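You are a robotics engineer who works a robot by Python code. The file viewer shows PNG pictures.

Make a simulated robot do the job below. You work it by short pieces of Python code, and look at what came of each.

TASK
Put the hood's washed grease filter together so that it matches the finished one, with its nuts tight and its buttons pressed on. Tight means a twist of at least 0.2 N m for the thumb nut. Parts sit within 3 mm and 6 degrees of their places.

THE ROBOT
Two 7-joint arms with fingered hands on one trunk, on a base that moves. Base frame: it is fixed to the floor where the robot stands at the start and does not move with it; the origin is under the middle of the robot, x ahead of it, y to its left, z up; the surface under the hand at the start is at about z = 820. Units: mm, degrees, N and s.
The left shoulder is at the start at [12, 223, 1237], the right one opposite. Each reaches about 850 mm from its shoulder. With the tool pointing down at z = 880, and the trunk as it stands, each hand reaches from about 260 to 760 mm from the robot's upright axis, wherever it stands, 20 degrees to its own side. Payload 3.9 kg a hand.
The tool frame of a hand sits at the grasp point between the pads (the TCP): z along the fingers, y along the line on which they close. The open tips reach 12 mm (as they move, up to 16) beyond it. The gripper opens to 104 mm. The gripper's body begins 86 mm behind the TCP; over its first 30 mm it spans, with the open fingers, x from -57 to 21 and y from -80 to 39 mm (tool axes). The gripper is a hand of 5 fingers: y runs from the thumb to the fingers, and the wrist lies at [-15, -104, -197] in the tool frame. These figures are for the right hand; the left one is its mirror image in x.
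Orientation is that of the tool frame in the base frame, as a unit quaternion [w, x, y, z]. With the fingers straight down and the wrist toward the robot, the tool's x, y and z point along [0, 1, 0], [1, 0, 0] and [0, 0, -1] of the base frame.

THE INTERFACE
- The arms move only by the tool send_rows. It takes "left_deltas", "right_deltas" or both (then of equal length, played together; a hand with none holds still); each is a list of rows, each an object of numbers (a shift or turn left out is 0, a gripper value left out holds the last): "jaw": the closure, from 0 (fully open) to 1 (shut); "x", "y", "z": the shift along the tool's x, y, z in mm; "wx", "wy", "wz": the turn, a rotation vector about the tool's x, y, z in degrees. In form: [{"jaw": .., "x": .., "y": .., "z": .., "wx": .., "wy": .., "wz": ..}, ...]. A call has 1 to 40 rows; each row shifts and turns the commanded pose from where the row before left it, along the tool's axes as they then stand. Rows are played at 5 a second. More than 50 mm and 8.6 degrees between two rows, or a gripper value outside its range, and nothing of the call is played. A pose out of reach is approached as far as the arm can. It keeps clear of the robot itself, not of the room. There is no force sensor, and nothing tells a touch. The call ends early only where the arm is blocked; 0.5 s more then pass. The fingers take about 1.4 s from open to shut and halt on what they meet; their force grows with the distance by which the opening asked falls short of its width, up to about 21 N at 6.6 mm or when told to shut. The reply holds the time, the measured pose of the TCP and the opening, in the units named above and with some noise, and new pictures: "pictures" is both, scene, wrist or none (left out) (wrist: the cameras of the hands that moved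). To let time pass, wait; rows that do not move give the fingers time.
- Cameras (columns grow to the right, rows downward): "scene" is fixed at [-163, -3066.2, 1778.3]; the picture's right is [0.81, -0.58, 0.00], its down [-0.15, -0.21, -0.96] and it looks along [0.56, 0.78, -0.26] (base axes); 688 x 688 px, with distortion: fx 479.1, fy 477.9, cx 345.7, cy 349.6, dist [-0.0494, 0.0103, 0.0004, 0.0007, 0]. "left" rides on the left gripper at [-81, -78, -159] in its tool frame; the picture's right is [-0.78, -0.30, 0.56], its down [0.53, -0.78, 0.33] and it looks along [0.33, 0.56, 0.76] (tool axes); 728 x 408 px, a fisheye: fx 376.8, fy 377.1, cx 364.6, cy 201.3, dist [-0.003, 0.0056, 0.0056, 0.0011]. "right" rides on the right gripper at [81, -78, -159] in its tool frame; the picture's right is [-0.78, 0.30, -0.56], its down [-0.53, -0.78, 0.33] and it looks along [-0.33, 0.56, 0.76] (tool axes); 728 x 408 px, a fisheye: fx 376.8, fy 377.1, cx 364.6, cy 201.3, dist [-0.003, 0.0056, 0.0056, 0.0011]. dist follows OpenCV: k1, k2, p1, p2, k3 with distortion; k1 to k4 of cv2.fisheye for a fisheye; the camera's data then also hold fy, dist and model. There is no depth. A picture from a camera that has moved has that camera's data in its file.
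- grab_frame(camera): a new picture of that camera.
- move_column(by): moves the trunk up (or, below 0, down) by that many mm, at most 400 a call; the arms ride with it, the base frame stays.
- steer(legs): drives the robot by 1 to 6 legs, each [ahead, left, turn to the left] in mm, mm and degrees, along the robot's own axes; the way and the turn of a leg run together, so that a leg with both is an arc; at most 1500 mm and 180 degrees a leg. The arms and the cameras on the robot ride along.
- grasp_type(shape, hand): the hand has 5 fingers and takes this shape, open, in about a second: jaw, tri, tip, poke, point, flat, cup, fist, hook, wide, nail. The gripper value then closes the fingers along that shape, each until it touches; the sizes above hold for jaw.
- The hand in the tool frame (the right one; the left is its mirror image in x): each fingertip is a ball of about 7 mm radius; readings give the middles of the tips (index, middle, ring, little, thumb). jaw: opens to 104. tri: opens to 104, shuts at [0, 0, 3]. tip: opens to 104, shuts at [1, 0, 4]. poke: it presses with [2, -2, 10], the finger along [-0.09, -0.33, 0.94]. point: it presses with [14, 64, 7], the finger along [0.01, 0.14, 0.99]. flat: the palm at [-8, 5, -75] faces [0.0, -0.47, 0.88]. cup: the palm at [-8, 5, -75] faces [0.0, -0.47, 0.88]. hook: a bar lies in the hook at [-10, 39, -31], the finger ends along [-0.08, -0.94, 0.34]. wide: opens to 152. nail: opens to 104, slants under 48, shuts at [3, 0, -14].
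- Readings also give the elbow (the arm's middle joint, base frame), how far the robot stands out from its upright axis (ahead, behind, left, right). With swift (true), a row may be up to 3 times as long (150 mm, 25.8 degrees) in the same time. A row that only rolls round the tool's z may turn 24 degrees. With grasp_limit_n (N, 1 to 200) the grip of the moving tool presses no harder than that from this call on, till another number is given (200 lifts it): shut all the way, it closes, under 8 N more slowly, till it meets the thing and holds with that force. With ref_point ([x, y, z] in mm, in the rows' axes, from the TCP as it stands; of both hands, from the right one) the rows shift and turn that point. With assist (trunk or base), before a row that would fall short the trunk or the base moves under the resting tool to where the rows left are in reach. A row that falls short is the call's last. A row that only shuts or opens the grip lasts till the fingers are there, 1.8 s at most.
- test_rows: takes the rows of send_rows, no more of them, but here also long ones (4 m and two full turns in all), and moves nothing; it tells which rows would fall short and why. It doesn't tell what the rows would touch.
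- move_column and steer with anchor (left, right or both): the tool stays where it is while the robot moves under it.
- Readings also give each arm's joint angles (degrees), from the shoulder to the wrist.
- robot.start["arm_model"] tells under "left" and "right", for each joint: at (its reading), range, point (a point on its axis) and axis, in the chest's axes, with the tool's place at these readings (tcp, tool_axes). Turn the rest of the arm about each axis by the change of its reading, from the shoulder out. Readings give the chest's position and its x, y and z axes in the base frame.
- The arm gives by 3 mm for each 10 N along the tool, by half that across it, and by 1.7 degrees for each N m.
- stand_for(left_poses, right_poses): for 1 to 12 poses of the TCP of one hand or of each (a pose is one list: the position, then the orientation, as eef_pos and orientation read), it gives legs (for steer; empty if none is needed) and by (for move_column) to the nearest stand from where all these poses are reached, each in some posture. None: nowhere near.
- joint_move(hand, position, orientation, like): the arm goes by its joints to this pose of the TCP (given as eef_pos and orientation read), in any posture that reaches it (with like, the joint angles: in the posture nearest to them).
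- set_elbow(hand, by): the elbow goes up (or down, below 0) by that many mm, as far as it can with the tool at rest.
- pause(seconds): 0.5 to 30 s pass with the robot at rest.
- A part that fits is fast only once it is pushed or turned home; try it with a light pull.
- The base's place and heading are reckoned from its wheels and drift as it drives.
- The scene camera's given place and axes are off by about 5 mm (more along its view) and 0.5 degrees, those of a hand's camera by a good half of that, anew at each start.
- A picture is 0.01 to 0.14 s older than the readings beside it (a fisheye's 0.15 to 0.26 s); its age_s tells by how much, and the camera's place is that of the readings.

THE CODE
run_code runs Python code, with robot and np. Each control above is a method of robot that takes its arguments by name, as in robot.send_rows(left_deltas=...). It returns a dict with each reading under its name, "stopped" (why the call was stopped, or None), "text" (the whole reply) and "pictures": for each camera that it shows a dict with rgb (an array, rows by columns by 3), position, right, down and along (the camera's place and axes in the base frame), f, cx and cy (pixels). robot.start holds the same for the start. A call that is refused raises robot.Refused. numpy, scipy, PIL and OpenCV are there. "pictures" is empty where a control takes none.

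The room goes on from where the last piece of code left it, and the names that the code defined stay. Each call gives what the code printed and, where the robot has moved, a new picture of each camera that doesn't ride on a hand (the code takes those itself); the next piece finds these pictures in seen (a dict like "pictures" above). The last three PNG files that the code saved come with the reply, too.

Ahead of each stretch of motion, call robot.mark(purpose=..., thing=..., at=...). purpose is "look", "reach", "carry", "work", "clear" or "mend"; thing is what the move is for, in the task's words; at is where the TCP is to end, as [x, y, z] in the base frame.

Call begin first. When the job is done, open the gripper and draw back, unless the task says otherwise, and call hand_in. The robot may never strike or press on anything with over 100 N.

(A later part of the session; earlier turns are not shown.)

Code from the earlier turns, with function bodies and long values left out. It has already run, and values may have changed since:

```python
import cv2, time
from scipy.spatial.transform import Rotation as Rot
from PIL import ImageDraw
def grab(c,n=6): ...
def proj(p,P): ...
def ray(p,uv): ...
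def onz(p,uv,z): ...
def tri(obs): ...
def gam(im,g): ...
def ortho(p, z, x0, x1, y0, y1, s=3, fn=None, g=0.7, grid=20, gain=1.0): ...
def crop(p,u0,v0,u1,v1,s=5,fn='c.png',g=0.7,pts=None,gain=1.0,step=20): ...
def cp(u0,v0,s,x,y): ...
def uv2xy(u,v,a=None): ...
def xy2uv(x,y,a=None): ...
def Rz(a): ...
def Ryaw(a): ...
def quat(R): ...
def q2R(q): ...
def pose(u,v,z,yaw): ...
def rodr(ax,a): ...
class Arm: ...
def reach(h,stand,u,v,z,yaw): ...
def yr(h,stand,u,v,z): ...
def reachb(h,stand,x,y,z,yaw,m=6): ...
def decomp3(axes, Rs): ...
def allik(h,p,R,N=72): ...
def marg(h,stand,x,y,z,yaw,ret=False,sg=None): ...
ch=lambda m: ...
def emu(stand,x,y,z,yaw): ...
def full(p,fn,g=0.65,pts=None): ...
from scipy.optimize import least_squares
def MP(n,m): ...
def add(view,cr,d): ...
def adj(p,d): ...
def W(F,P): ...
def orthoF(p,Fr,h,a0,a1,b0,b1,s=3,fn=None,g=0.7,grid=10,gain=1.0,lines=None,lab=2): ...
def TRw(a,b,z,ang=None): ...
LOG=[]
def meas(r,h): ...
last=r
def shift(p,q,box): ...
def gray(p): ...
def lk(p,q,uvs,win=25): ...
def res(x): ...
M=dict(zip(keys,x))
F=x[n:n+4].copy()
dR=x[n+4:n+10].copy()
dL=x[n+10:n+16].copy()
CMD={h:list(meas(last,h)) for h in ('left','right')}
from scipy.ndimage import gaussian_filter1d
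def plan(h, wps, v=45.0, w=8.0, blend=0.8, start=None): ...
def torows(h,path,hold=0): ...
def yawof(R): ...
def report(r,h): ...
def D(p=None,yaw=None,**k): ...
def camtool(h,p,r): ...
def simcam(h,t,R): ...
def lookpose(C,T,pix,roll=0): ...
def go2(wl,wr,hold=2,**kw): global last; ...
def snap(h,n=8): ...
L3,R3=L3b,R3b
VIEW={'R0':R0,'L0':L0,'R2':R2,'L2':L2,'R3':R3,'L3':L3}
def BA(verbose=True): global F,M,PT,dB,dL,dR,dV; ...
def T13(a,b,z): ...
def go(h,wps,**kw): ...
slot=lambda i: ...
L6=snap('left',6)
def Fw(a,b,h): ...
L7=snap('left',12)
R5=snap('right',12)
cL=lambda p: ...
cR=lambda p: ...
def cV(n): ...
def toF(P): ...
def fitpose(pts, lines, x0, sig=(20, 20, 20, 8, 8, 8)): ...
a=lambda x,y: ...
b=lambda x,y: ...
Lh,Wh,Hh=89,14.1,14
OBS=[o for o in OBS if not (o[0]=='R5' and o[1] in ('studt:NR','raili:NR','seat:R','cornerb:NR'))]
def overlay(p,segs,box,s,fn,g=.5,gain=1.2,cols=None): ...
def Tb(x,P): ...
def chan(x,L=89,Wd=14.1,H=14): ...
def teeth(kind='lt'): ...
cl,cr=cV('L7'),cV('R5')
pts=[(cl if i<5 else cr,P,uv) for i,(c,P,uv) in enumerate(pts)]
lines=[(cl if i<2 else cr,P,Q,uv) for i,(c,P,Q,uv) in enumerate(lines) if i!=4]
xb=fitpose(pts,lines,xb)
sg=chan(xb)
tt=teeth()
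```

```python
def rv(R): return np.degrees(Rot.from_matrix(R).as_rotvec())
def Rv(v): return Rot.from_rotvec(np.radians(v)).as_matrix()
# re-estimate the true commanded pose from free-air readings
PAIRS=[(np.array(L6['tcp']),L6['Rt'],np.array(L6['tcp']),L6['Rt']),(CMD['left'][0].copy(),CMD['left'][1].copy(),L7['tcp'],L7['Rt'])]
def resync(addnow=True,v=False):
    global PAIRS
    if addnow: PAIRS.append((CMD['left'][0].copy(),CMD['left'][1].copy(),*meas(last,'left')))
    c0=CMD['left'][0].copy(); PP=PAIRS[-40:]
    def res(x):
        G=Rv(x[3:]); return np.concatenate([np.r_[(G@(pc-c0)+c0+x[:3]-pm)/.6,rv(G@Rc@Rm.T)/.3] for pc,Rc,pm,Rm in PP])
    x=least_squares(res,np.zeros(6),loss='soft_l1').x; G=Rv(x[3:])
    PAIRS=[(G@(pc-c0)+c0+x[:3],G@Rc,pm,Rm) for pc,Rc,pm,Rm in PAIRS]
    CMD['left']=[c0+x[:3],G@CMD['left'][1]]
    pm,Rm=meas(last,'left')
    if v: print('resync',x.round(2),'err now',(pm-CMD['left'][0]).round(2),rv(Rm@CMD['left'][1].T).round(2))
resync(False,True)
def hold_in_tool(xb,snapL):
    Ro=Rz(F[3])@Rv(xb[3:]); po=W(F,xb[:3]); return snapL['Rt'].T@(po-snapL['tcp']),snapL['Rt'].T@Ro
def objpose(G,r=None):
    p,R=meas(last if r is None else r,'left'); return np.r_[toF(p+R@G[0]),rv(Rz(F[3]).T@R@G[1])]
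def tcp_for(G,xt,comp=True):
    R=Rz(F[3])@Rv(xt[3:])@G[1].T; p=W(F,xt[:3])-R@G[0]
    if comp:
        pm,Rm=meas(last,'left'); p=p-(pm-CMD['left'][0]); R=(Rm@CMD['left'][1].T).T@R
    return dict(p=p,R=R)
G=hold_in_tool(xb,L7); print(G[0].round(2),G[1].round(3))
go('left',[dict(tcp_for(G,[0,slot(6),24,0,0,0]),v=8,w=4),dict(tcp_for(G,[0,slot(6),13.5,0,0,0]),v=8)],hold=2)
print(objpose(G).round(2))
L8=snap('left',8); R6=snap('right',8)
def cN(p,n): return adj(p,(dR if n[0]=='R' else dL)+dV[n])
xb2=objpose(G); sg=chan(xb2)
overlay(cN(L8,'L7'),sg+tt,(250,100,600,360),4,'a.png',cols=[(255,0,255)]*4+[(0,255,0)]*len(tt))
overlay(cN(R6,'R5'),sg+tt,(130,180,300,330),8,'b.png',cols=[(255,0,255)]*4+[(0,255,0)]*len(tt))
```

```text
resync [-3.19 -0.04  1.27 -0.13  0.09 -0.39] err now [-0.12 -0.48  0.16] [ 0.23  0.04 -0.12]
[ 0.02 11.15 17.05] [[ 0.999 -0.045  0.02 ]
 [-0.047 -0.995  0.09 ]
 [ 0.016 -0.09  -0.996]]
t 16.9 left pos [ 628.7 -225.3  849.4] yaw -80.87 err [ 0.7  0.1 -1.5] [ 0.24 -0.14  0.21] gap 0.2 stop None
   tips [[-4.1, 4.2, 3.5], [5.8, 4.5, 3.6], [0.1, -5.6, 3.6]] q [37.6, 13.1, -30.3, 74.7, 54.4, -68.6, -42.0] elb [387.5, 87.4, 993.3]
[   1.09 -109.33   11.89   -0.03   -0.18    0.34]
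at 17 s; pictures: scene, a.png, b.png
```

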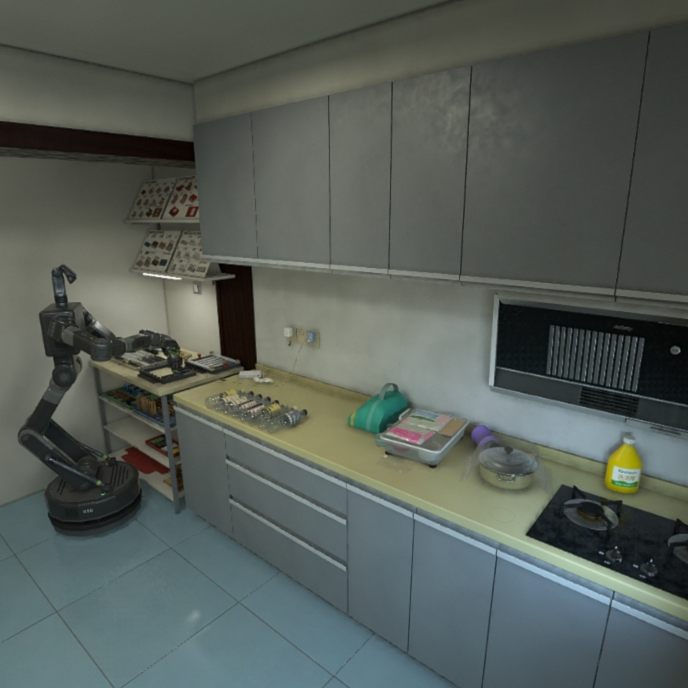

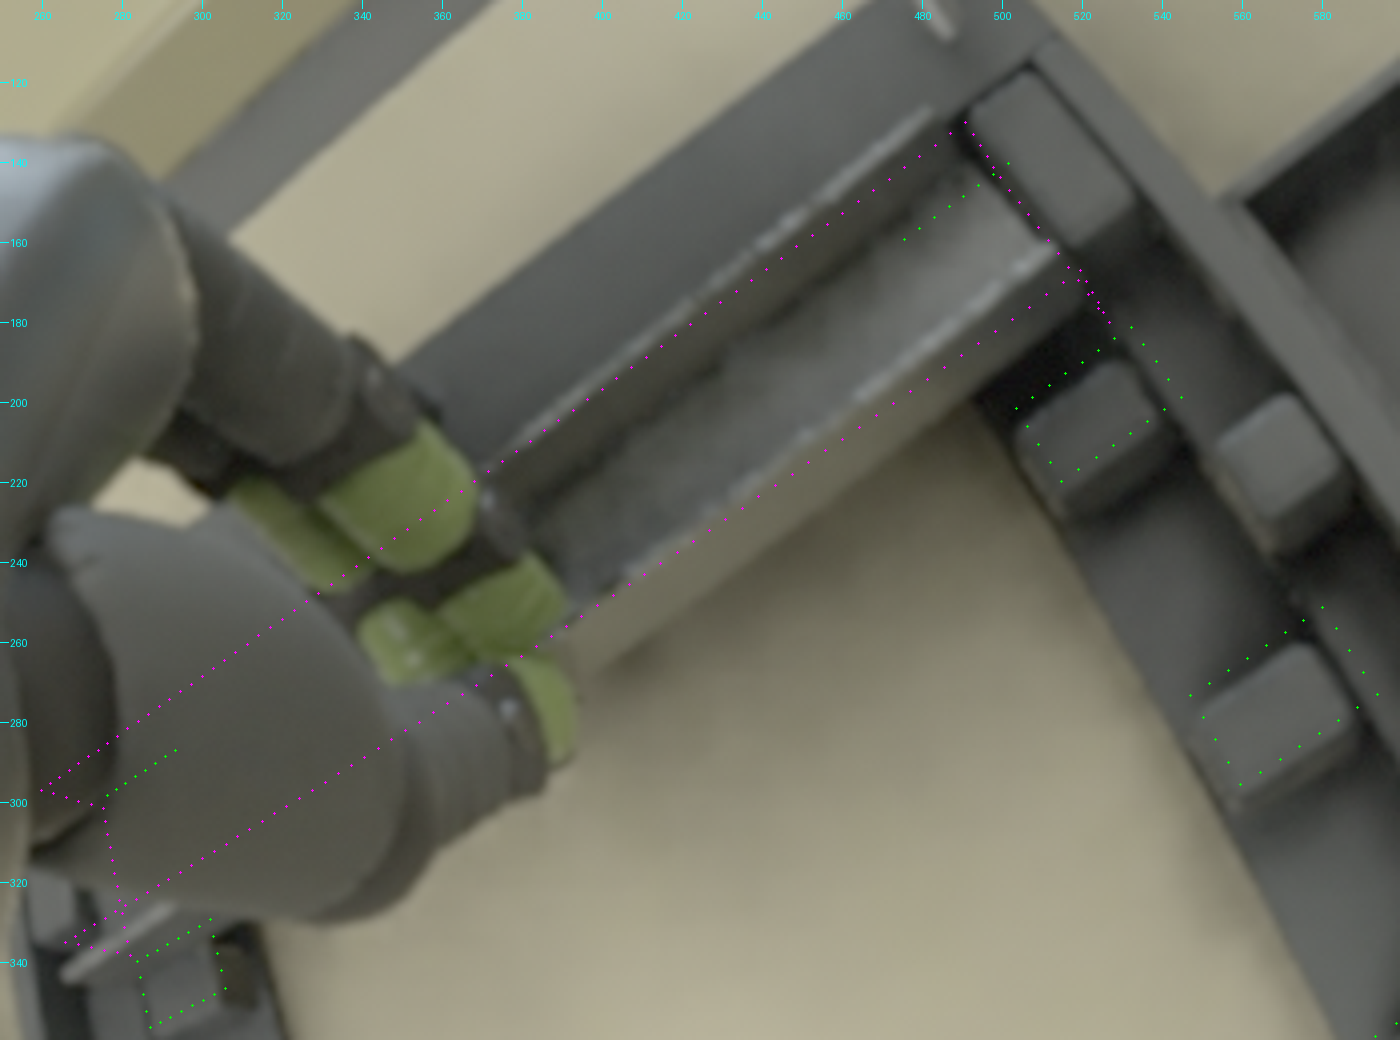

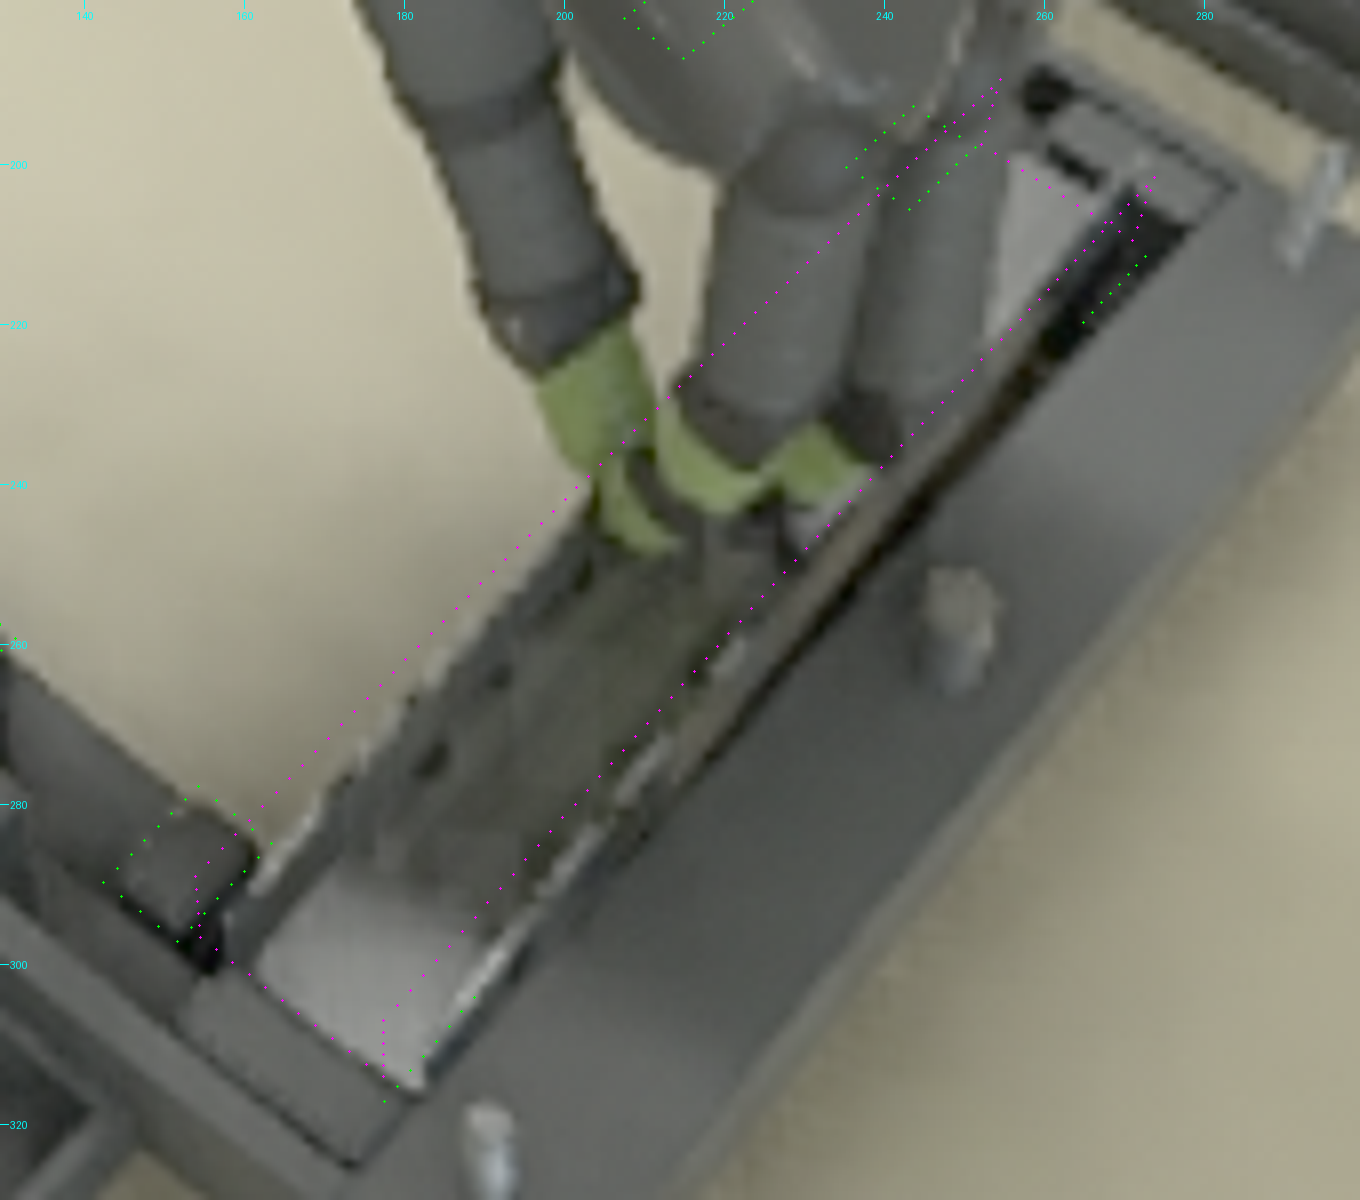

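```python
g=robot.grab_frame(camera='left'); print(g['text'], g['pictures']['left']['position'], L8['position'])
L9=snap('left',8); R7=snap('right',8)
print(shift(L8,L9,(520,100,640,320)),shift(L8,L9,(400,150,480,240)),shift(L8,L9,(320,200,400,290)))
overlay(cN(L9,'L7'),sg+tt,(250,100,600,360),4,'a.png',cols=[(255,0,255)]*4+[(0,255,0)]*len(tt))
overlay(cN(R7,'R5'),sg+tt,(130,180,300,330),8,'b.png',cols=[(255,0,255)]*4+[(0,255,0)]*len(tt))
t=robot.test_rows(left_deltas=[dict(x=0.)]); print(t['text'])
```

```text
taken [ 530.6 -148.3 1000.5] [ 530.6 -148.3 1000.5]
[-0. -0.] [ 0. -0.] [0.01 0.01]
every row is in reach
left fingertips at the last pose, as now bent (base frame): [[623.0, -231.0, 847.0], [634.0, -230.0, 847.0], [649.0, -212.0, 916.0], [661.0, -208.0, 920.0], [627.0, -220.0, 847.0]]
at 17 s; pictures: scene, a.png, b.png
```

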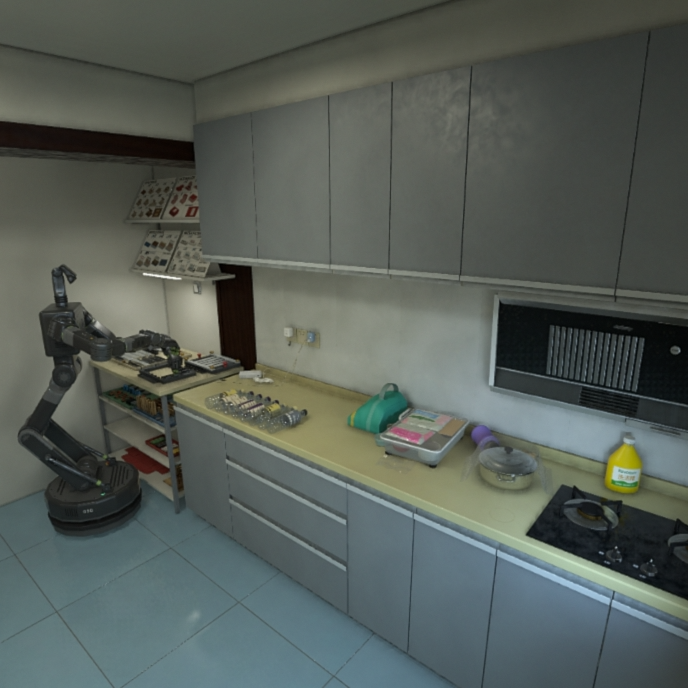

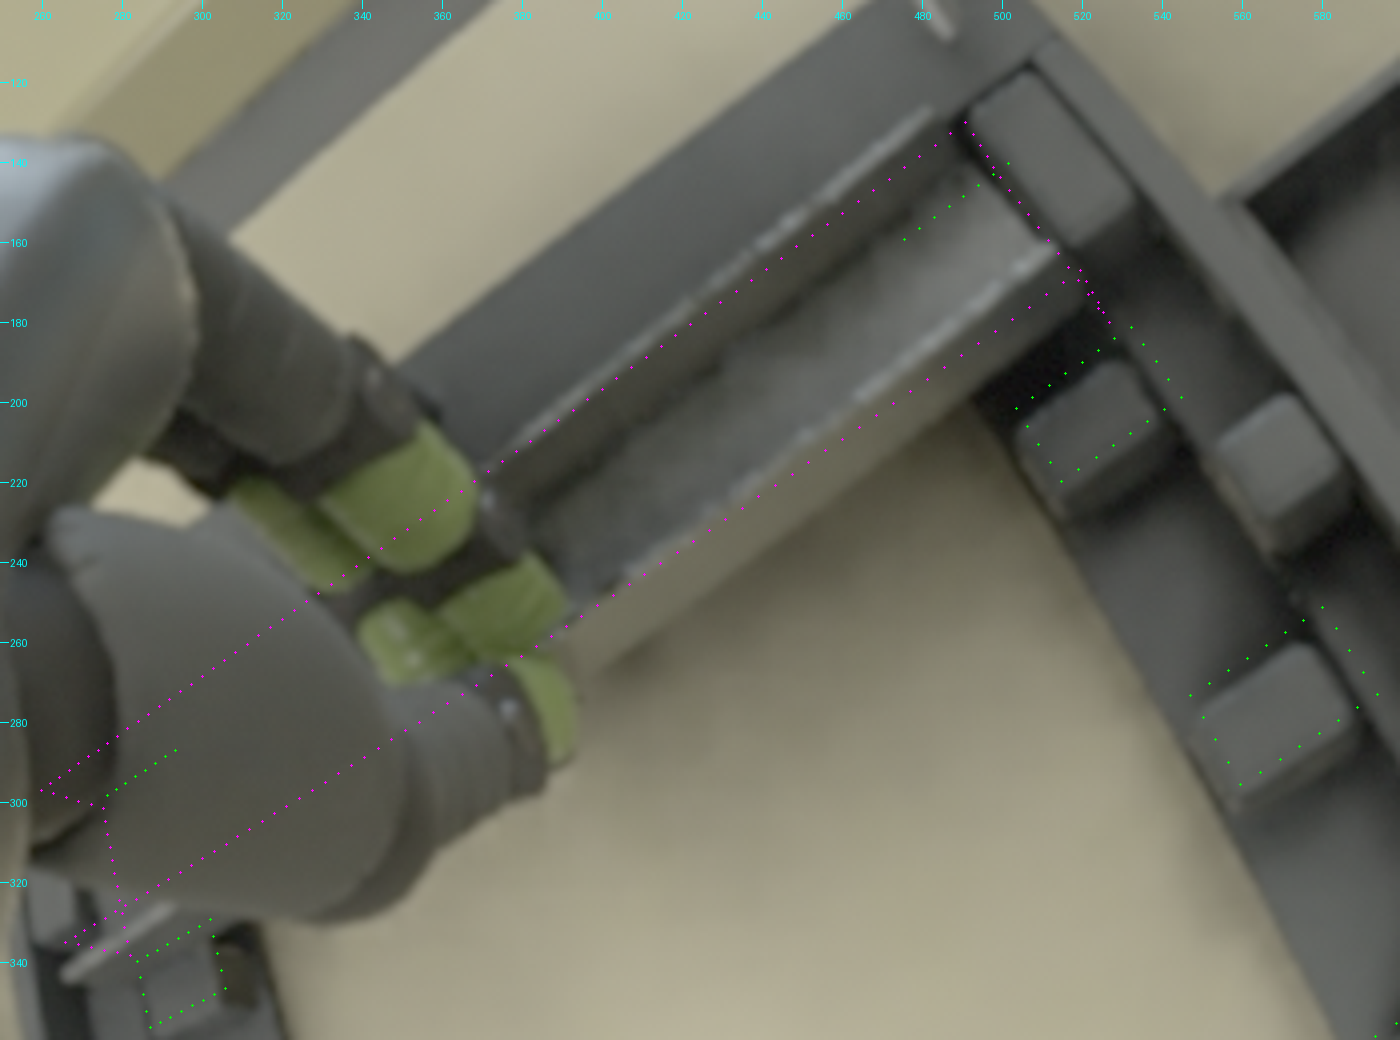

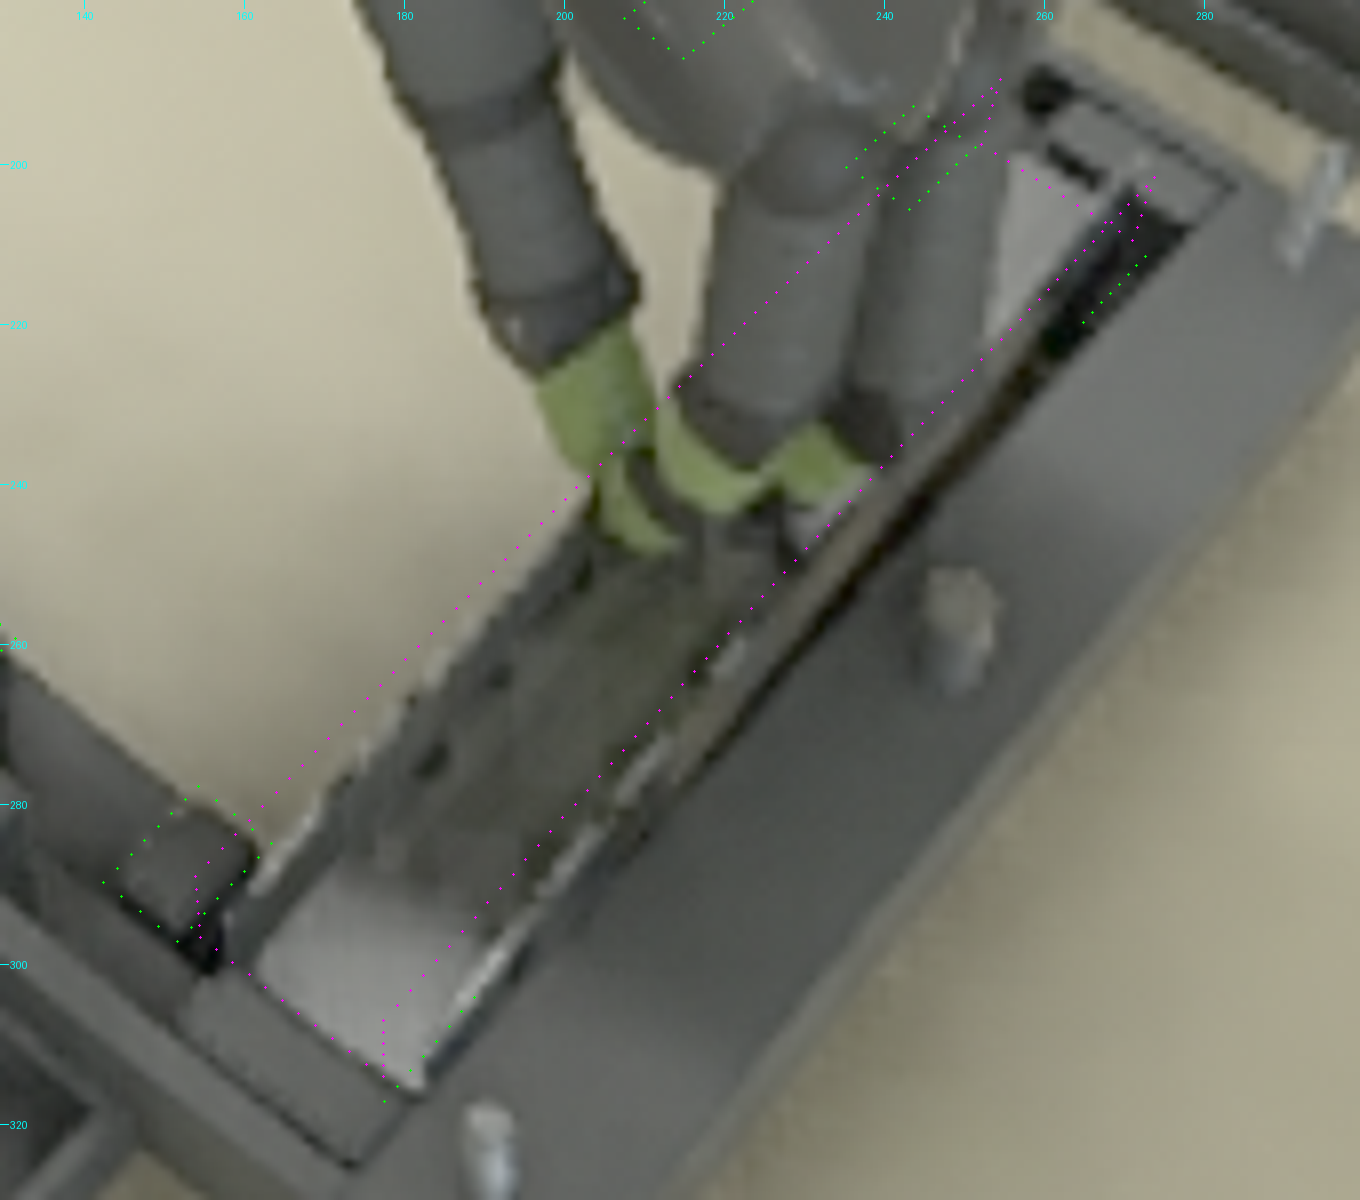

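```python
go('left',[D()],blend=0,hold=2,grasp_limit_n=8)
L9=snap('left',8); R7=snap('right',8)
xb2=objpose(G); sg=chan(xb2); print(xb2.round(2))
overlay(cN(L9,'L7'),sg+tt,(250,100,600,360),4,'a.png',cols=[(255,0,255)]*4+[(0,255,0)]*len(tt))
overlay(cN(R7,'R5'),sg+tt,(130,180,300,330),8,'b.png',cols=[(255,0,255)]*4+[(0,255,0)]*len(tt))
```

```text
t 18.0 left pos [ 627.7 -226.4  849.4] yaw -80.87 err [-0.3 -1.  -1.5] [ 0.24 -0.14  0.21] gap 0.2 stop None
   tips [[-9.3, 5.1, 4.4], [10.0, 5.7, 4.0], [1.7, -7.3, 2.0]] q [37.5, 13.1, -30.4, 74.8, 54.4, -68.6, -42.0] elb [387.5, 87.4, 993.3]
[  -0.11 -110.21   11.89   -0.03   -0.18    0.34]
at 18 s; pictures: scene, a.png, b.png
```

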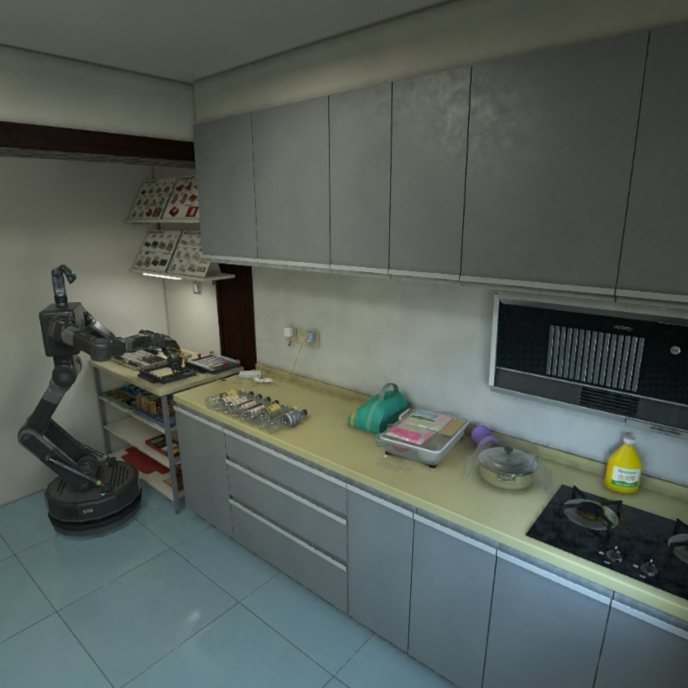

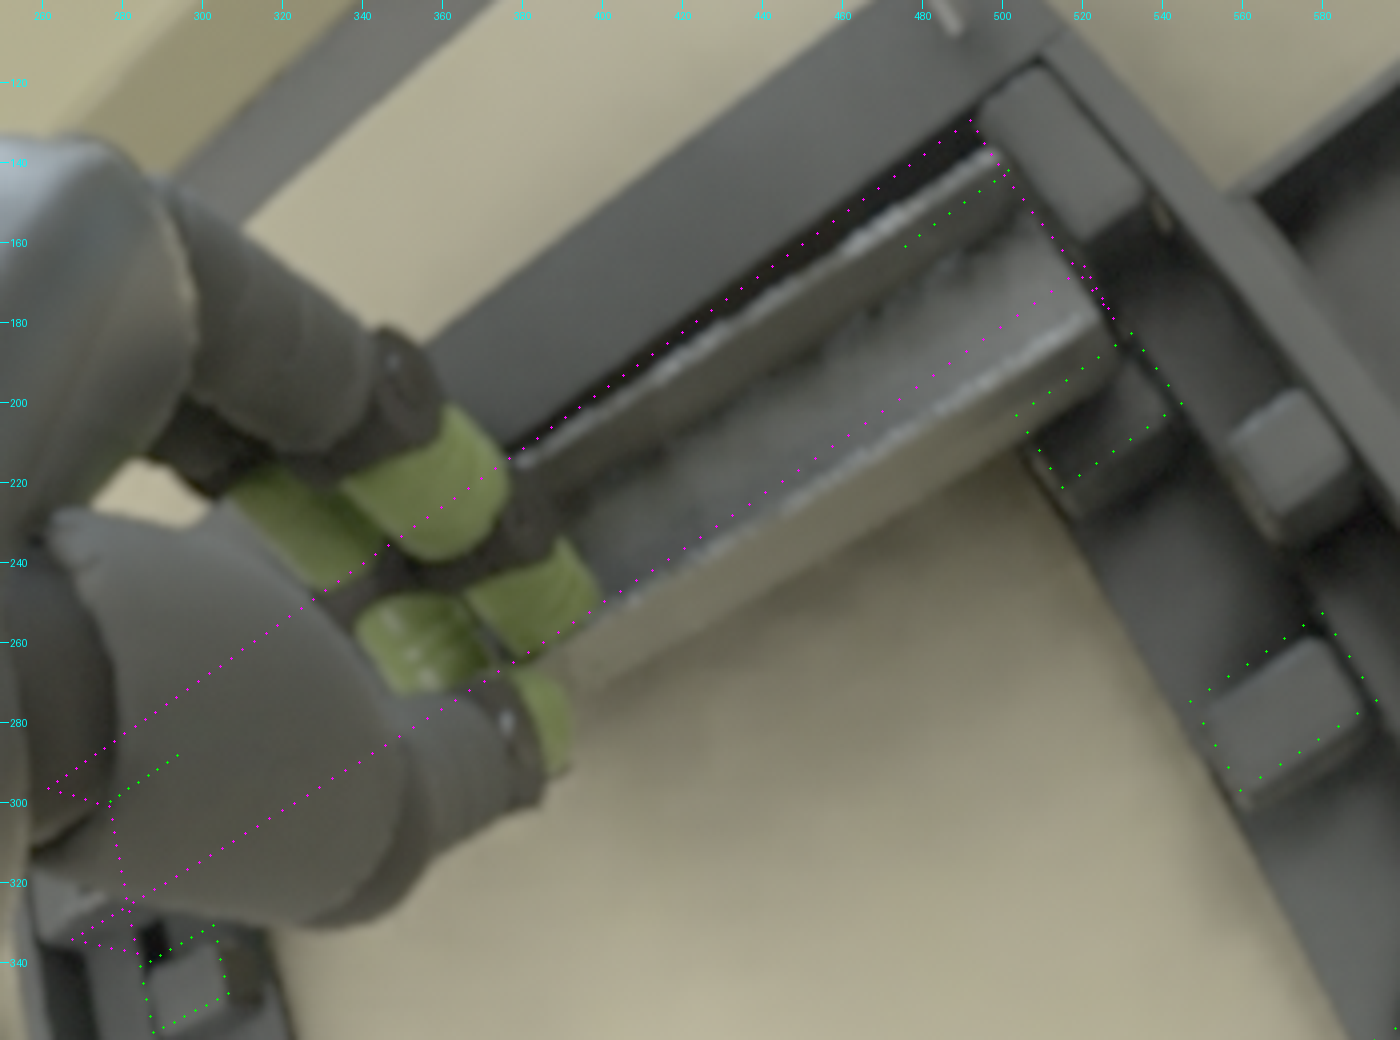

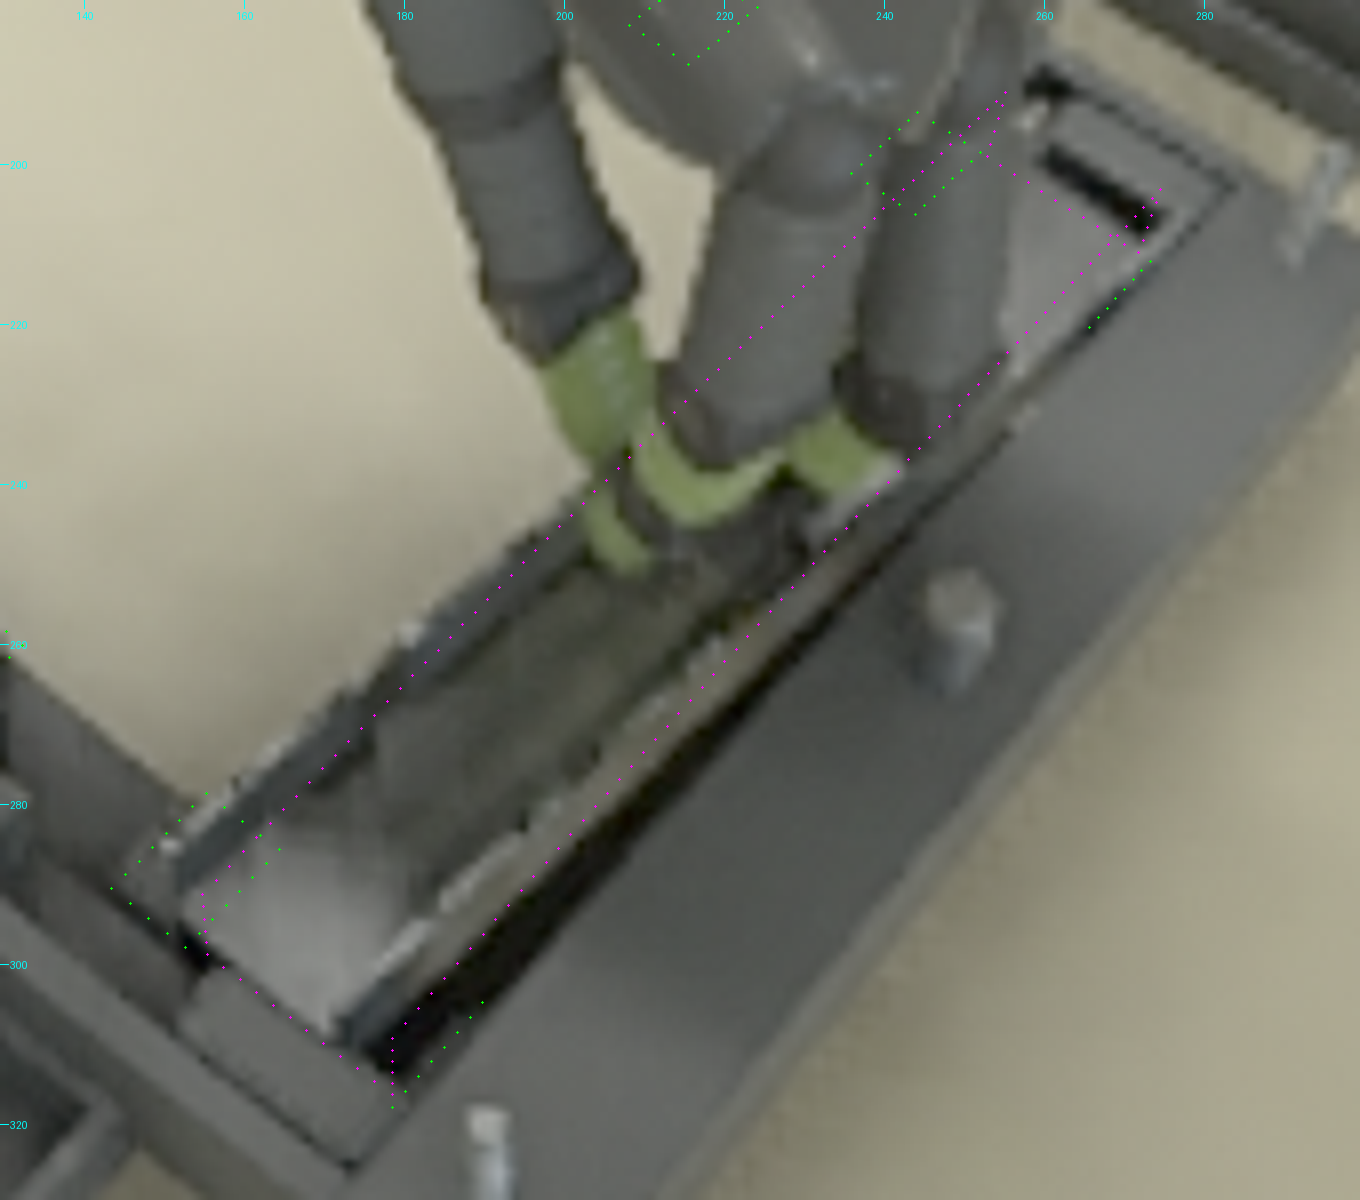

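```python
for h,p,R,j,r in LOG: print(r['t'],r['robot x, y, heading'],r['chest position'],r['chest axes'][2],r['right_eef_pos'],r['right_orientation'],r['right_joint angles'],r['left_eef_pos'])
for nm,p in (('R3',R3),('R5',R5),('R6',R6),('R7',R7)): print(nm,p['position'],p['along'].round(4),p['right'].round(4),shift(R3,p,(20,110,140,200)),shift(R3,p,(160,330,230,380)),(proj(p,W(F,MP('pint:L',M)))-proj(R3,W(F,MP('pint:L',M)))).round(2))
```

```text
7.4 [95.7, -127.6, -16.5] [69.8, -118.2, 1238.8] [0.0067, -0.0021, 1.0] [570.6, -375.1, 1018.7] [-0.028, 0.535, 0.819, 0.208] [71.3, 50.9, -77.6, 99.2, -93.0, 32.7, -172.3] [690.8, 222.5, 842.6]
9.3 [95.7, -127.6, -16.5] [70.1, -117.9, 1238.8] [0.007, -0.0019, 1.0] [570.8, -374.9, 1018.7] [-0.028, 0.535, 0.819, 0.208] [71.3, 50.9, -77.6, 99.2, -93.0, 32.7, -172.3] [690.1, 222.8, 839.5]
10.9 [95.7, -127.6, -16.5] [69.9, -117.3, 1237.8] [0.0074, -0.0017, 1.0] [571.2, -374.8, 1018.5] [-0.028, 0.535, 0.819, 0.208] [71.3, 50.9, -77.6, 99.2, -93.0, 32.7, -172.3] [692.1, 223.2, 868.6]
14.6 [95.7, -127.6, -16.5] [70.9, -119.2, 1238.2] [0.0079, -0.0033, 1.0] [569.3, -376.8, 1017.7] [-0.028, 0.535, 0.819, 0.208] [71.4, 51.1, -77.6, 99.5, -93.2, 32.7, -172.0] [624.3, -226.1, 866.3]
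16.9 [95.6, -127.6, -16.5] [70.9, -119.1, 1238.2] [0.008, -0.0032, 1.0] [569.8, -376.9, 1017.5] [-0.028, 0.535, 0.819, 0.208] [71.4, 51.0, -77.6, 99.3, -93.1, 32.7, -172.1] [628.7, -225.3, 849.4]
18.0 [95.7, -127.6, -16.5] [70.5, -119.2, 1238.2] [0.0076, -0.0032, 1.0] [569.3, -377.0, 1017.8] [-0.028, 0.535, 0.819, 0.208] [71.4, 51.0, -77.6, 99.4, -93.2, 32.7, -172.1] [627.7, -226.4, 849.4]
R3 [ 439.3 -391.3 1160.9] [ 0.7693  0.1819 -0.6125] [ 0.4953 -0.7753  0.3919] [0. 0.] [-0. -0.] [0. 0.]
R5 [ 438.9 -393.7 1160.1] [ 0.77    0.182  -0.6115] [ 0.4942 -0.7764  0.3912] [0.02 0.04] [-4.2  -4.01] [-0.78 -0.8 ]
R6 [ 439.4 -392.9 1159.7] [ 0.7686  0.1814 -0.6135] [ 0.4953 -0.7757  0.3912] [0.34 0.13] [-3.32 -3.72] [-0.52 -1.53]
R7 [ 438.7 -392.5 1159.8] [ 0.769   0.1822 -0.6127] [ 0.4945 -0.7769  0.3896] [0.1  0.05] [-3.47 -3.58] [-0.03 -0.51]
at 18 s; pictures: none, as the robot has not moved
```

```python
from scipy.ndimage import map_coordinates, gaussian_filter
E0=dict(La=109.1,Lb=159.1,H=21.8,w=27.3,t=6.0,Li=69.9,h1=1.2,Lu=91.5,h2=9.5,t0=71.5,t1=90.5,tw=5.6,th=11.,u0=91.8,u1=102.6,uw=5.6,uh=21.3,pitch=43.9,seatA=144.4,seatB=103.2,seatH=12.4,st=3.)
def boxes(m):
    B=[];p=m['pitch'];bi=m['Lb']-m['w']
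    def ad(a0,a1,b0,b1,h1): B.append([[min(a0,a1),min(b0,b1),0],[max(a0,a1),max(b0,b1),h1]])
    for s in (1,-1):
        ad(-m['La'],m['La'],s*bi,s*m['Lb'],m['H']); ad(s*(m['La']-m['t']),s*m['La'],-bi,bi,m['H'])
        ad(s*m['Li'],s*m['Lu'],-bi,bi,m['h1']); ad(s*m['Lu'],s*(m['La']-m['t']),-bi,bi,m['h2'])
        for k in range(-3,4): ad(s*m['t0'],s*m['t1'],max(k*p-m['tw'],-bi),min(k*p+m['tw'],bi),m['th'])
        for k in range(-3,3): ad(s*m['u0'],s*m['u1'],-bi if k==-3 else (k+.5)*p-m['uw'],bi if k==2 else (k+.5)*p+m['uw'],m['uh'])
        ad(-m['seatA'],-m['La'],s*m['seatB'],s*(m['seatB']-m['st']),m['seatH']); ad(-m['seatA'],-m['seatA']+m['st'],s*31,s*(m['seatB']-m['st']),m['seatH'])
    return np.array(B,float)
def boxsamples(B,step=2.5,top_only=False,margin=1.8):
    # returns idx, frac(3), axis
    I=[];Fr=[];Ax=[]
    for i,(lo,hi) in enumerate(B):
        for ax in range(3):
            L=hi[ax]-lo[ax]
            if L<2*margin+1: continue
            n=max(2,int((L-2*margin)/(step if L<40 else step*1.6))+1); ts=np.linspace(margin/L,1-margin/L,n); o=[k for k in range(3) if k!=ax]
            for f0 in (0,1):
                for f1 in (0,1):
                    fr=np.zeros((n,3)); fr[:,ax]=ts; fr[:,o[0]]=f0; fr[:,o[1]]=f1
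                    if top_only and (ax==2 or f1==0): continue
                    I+=[i]*n;Fr.append(fr);Ax+=[ax]*n
    return np.array(I),np.vstack(Fr),np.array(Ax)
def occl(C,P,B,eps=.35):
    d=P-C; hit=np.zeros(len(P),bool)
    for lo,hi in B:
        t0=(lo+eps-C)/d; t1=(hi-eps-C)/d
        tn=np.minimum(t0,t1).max(1); tf=np.maximum(t0,t1).min(1); hit|=(tn<tf)&(tn<1)&(tf>0)
    return hit
def logim(p,sg=0.6):
    if '_lg' not in p: p['_lg']=gaussian_filter(np.log(np.clip(gray(p),0,255)+12),sg)
    return p['_lg']
def search(p,uv,nrm,rng=3.,thr=.025,mode='grad'):
    ts=np.arange(-rng-1,rng+1.01,.25); tan=np.c_[-nrm[:,1],nrm[:,0]]; pr=0
    for k in (-1,0,1):
        q=uv[:,None]+nrm[:,None]*ts[None,:,None]+k*tan[:,None]; pr=pr+map_coordinates(logim(p),[q[...,1],q[...,0]],order=3 if False else 1,mode='nearest')/3
    pr=gaussian_filter1d(pr,1.6,axis=1,mode='nearest')
    if mode=='grad': g=np.abs(np.gradient(pr,.25,axis=1))
    else: g=np.maximum(-gaussian_filter1d(pr,3,axis=1,order=2,mode='nearest')*16,0)
    pk=(g[:,1:-1]>=g[:,:-2])&(g[:,1:-1]>g[:,2:])&(np.abs(ts[1:-1])<=rng)
    sc=np.where(pk,g[:,1:-1]*np.exp(-.5*(ts[1:-1]/rng)**2),0); j=sc.argmax(1)+1; i=np.arange(len(uv))
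    a_,b_,c_=g[i,j-1],g[i,j],g[i,j+1]; off=ts[j]+.25*.5*(a_-c_)/np.minimum(a_-2*b_+c_,-1e-9)
    ok=(sc.max(1)>0)&(b_>thr)
    return off,np.where(ok,np.minimum(b_/.12,1)**.5,0)
def normals(c,P,Tn):
    uv=proj(c,P); t=proj(c,P+Tn*.5)-uv; ln=np.linalg.norm(t,axis=1); t/=np.maximum(ln,1e-9)[:,None]; return uv,np.c_[-t[:,1],t[:,0]],ln
HM={'L':np.array([[0,270],[90,255],[180,175],[240,125],[290,130],[365,178],[392,225],[405,255],[402,300],[365,325],[345,338],[265,325],[255,408],[0,408]]),
    'R':np.array([[728,408],[728,120],[450,120],[375,165],[335,230],[322,300],[335,335],[395,355],[480,330],[500,408]])}
def handmask(kind,extra=None):
    m=np.zeros((408,728),np.uint8); cv2.fillPoly(m,[HM[kind].astype(np.int32)],1)
    for e in (extra or []): cv2.fillPoly(m,[np.array(e,np.int32)],1)
    m[:4]=1;m[-4:]=1;m[:,:4]=1;m[:,-4:]=1; return m
def inmask(m,uv):
    u=np.round(uv[:,0]).astype(int);v=np.round(uv[:,1]).astype(int); ok=(u>=0)&(u<728)&(v>=0)&(v<408); r=np.ones(len(uv),bool); r[ok]=m[v[ok],u[ok]]>0; return r
def frame_matches(p,c,m,Fr,mask,extraB=None,rng=3.):
    B=boxes(m); I,fr,ax=boxsamples(B); P=B[I,0]+fr*(B[I,1]-B[I,0])
    C=(c['position']-Fr[:3])@Rz(Fr[3]); Bo=B.copy(); Bo[:,0,2]=-5
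    if extraB is not None and len(extraB): Bo=np.concatenate([Bo,np.array(extraB,float)])
    uv,nr,ln=normals(c,W(Fr,P),np.eye(3)[ax]@Rz(Fr[3]).T)
    vis=~occl(C,P,Bo)&~inmask(mask,uv)&(ln>.15)&(P[:,2]>.5)
    I,fr,uv,nr=I[vis],fr[vis],uv[vis],nr[vis]
    off,wt=search(p,uv,nr,rng); k=wt>0
    return I[k],fr[k],(uv+nr*off[:,None])[k],nr[k],wt[k]
def showm(p,c,mt,box,s,fn,m=None):
    B=boxes(E if m is None else m); I,fr,q,nr,wt=mt; uv=proj(c,W(F,B[I,0]+fr*(B[I,1]-B[I,0])))
    im=crop(p,*box,s,None,.5,None,1.2); d=ImageDraw.Draw(im)
    for a_,b_ in zip((uv-box[:2]+.5)*s-.5,(q-box[:2]+.5)*s-.5): d.line([tuple(a_),tuple(b_)],fill=(255,0,0)); d.ellipse([*(a_-1),*(a_+1)],fill=(0,255,0))
    im.save(fn)
E=dict(E0)
openR=[[[360,170],[360,220],[460,230],[460,130]],[[295,350],[300,400],[380,400],[480,330],[380,290]]]
openL=[[[280,130],[372,165],[372,200],[300,220]],[[330,270],[435,350],[435,395],[260,400]]]
MASK={'R2':handmask('R',openR),'R3':handmask('R'),'L2':handmask('L',openL),'R0':handmask('R',openR),'L3':handmask('L'),'L7':handmask('L',[[[365,205],[495,120],[535,185],[400,270]],[[255,315],[310,315],[290,345],[255,345]]]),'L9':handmask('L',[[[365,205],[500,125],[535,195],[400,280]],[[255,315],[310,315],[290,345],[255,345]]])}
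VIEW['L9']=L9
mt=frame_matches(R3,cV('R3'),E,F,MASK['R3']); showm(R3,cV('R3'),mt,(0,90,320,370),4.5,'a.png'); print(len(mt[0]))
mt=frame_matches(L7,cV('L7'),E,F,MASK['L7']); showm(L7,cV('L7'),mt,(250,80,728,408),3,'b.png'); print(len(mt[0]))
```

```text
1677
617
at 18 s; pictures: a.png, b.png
```

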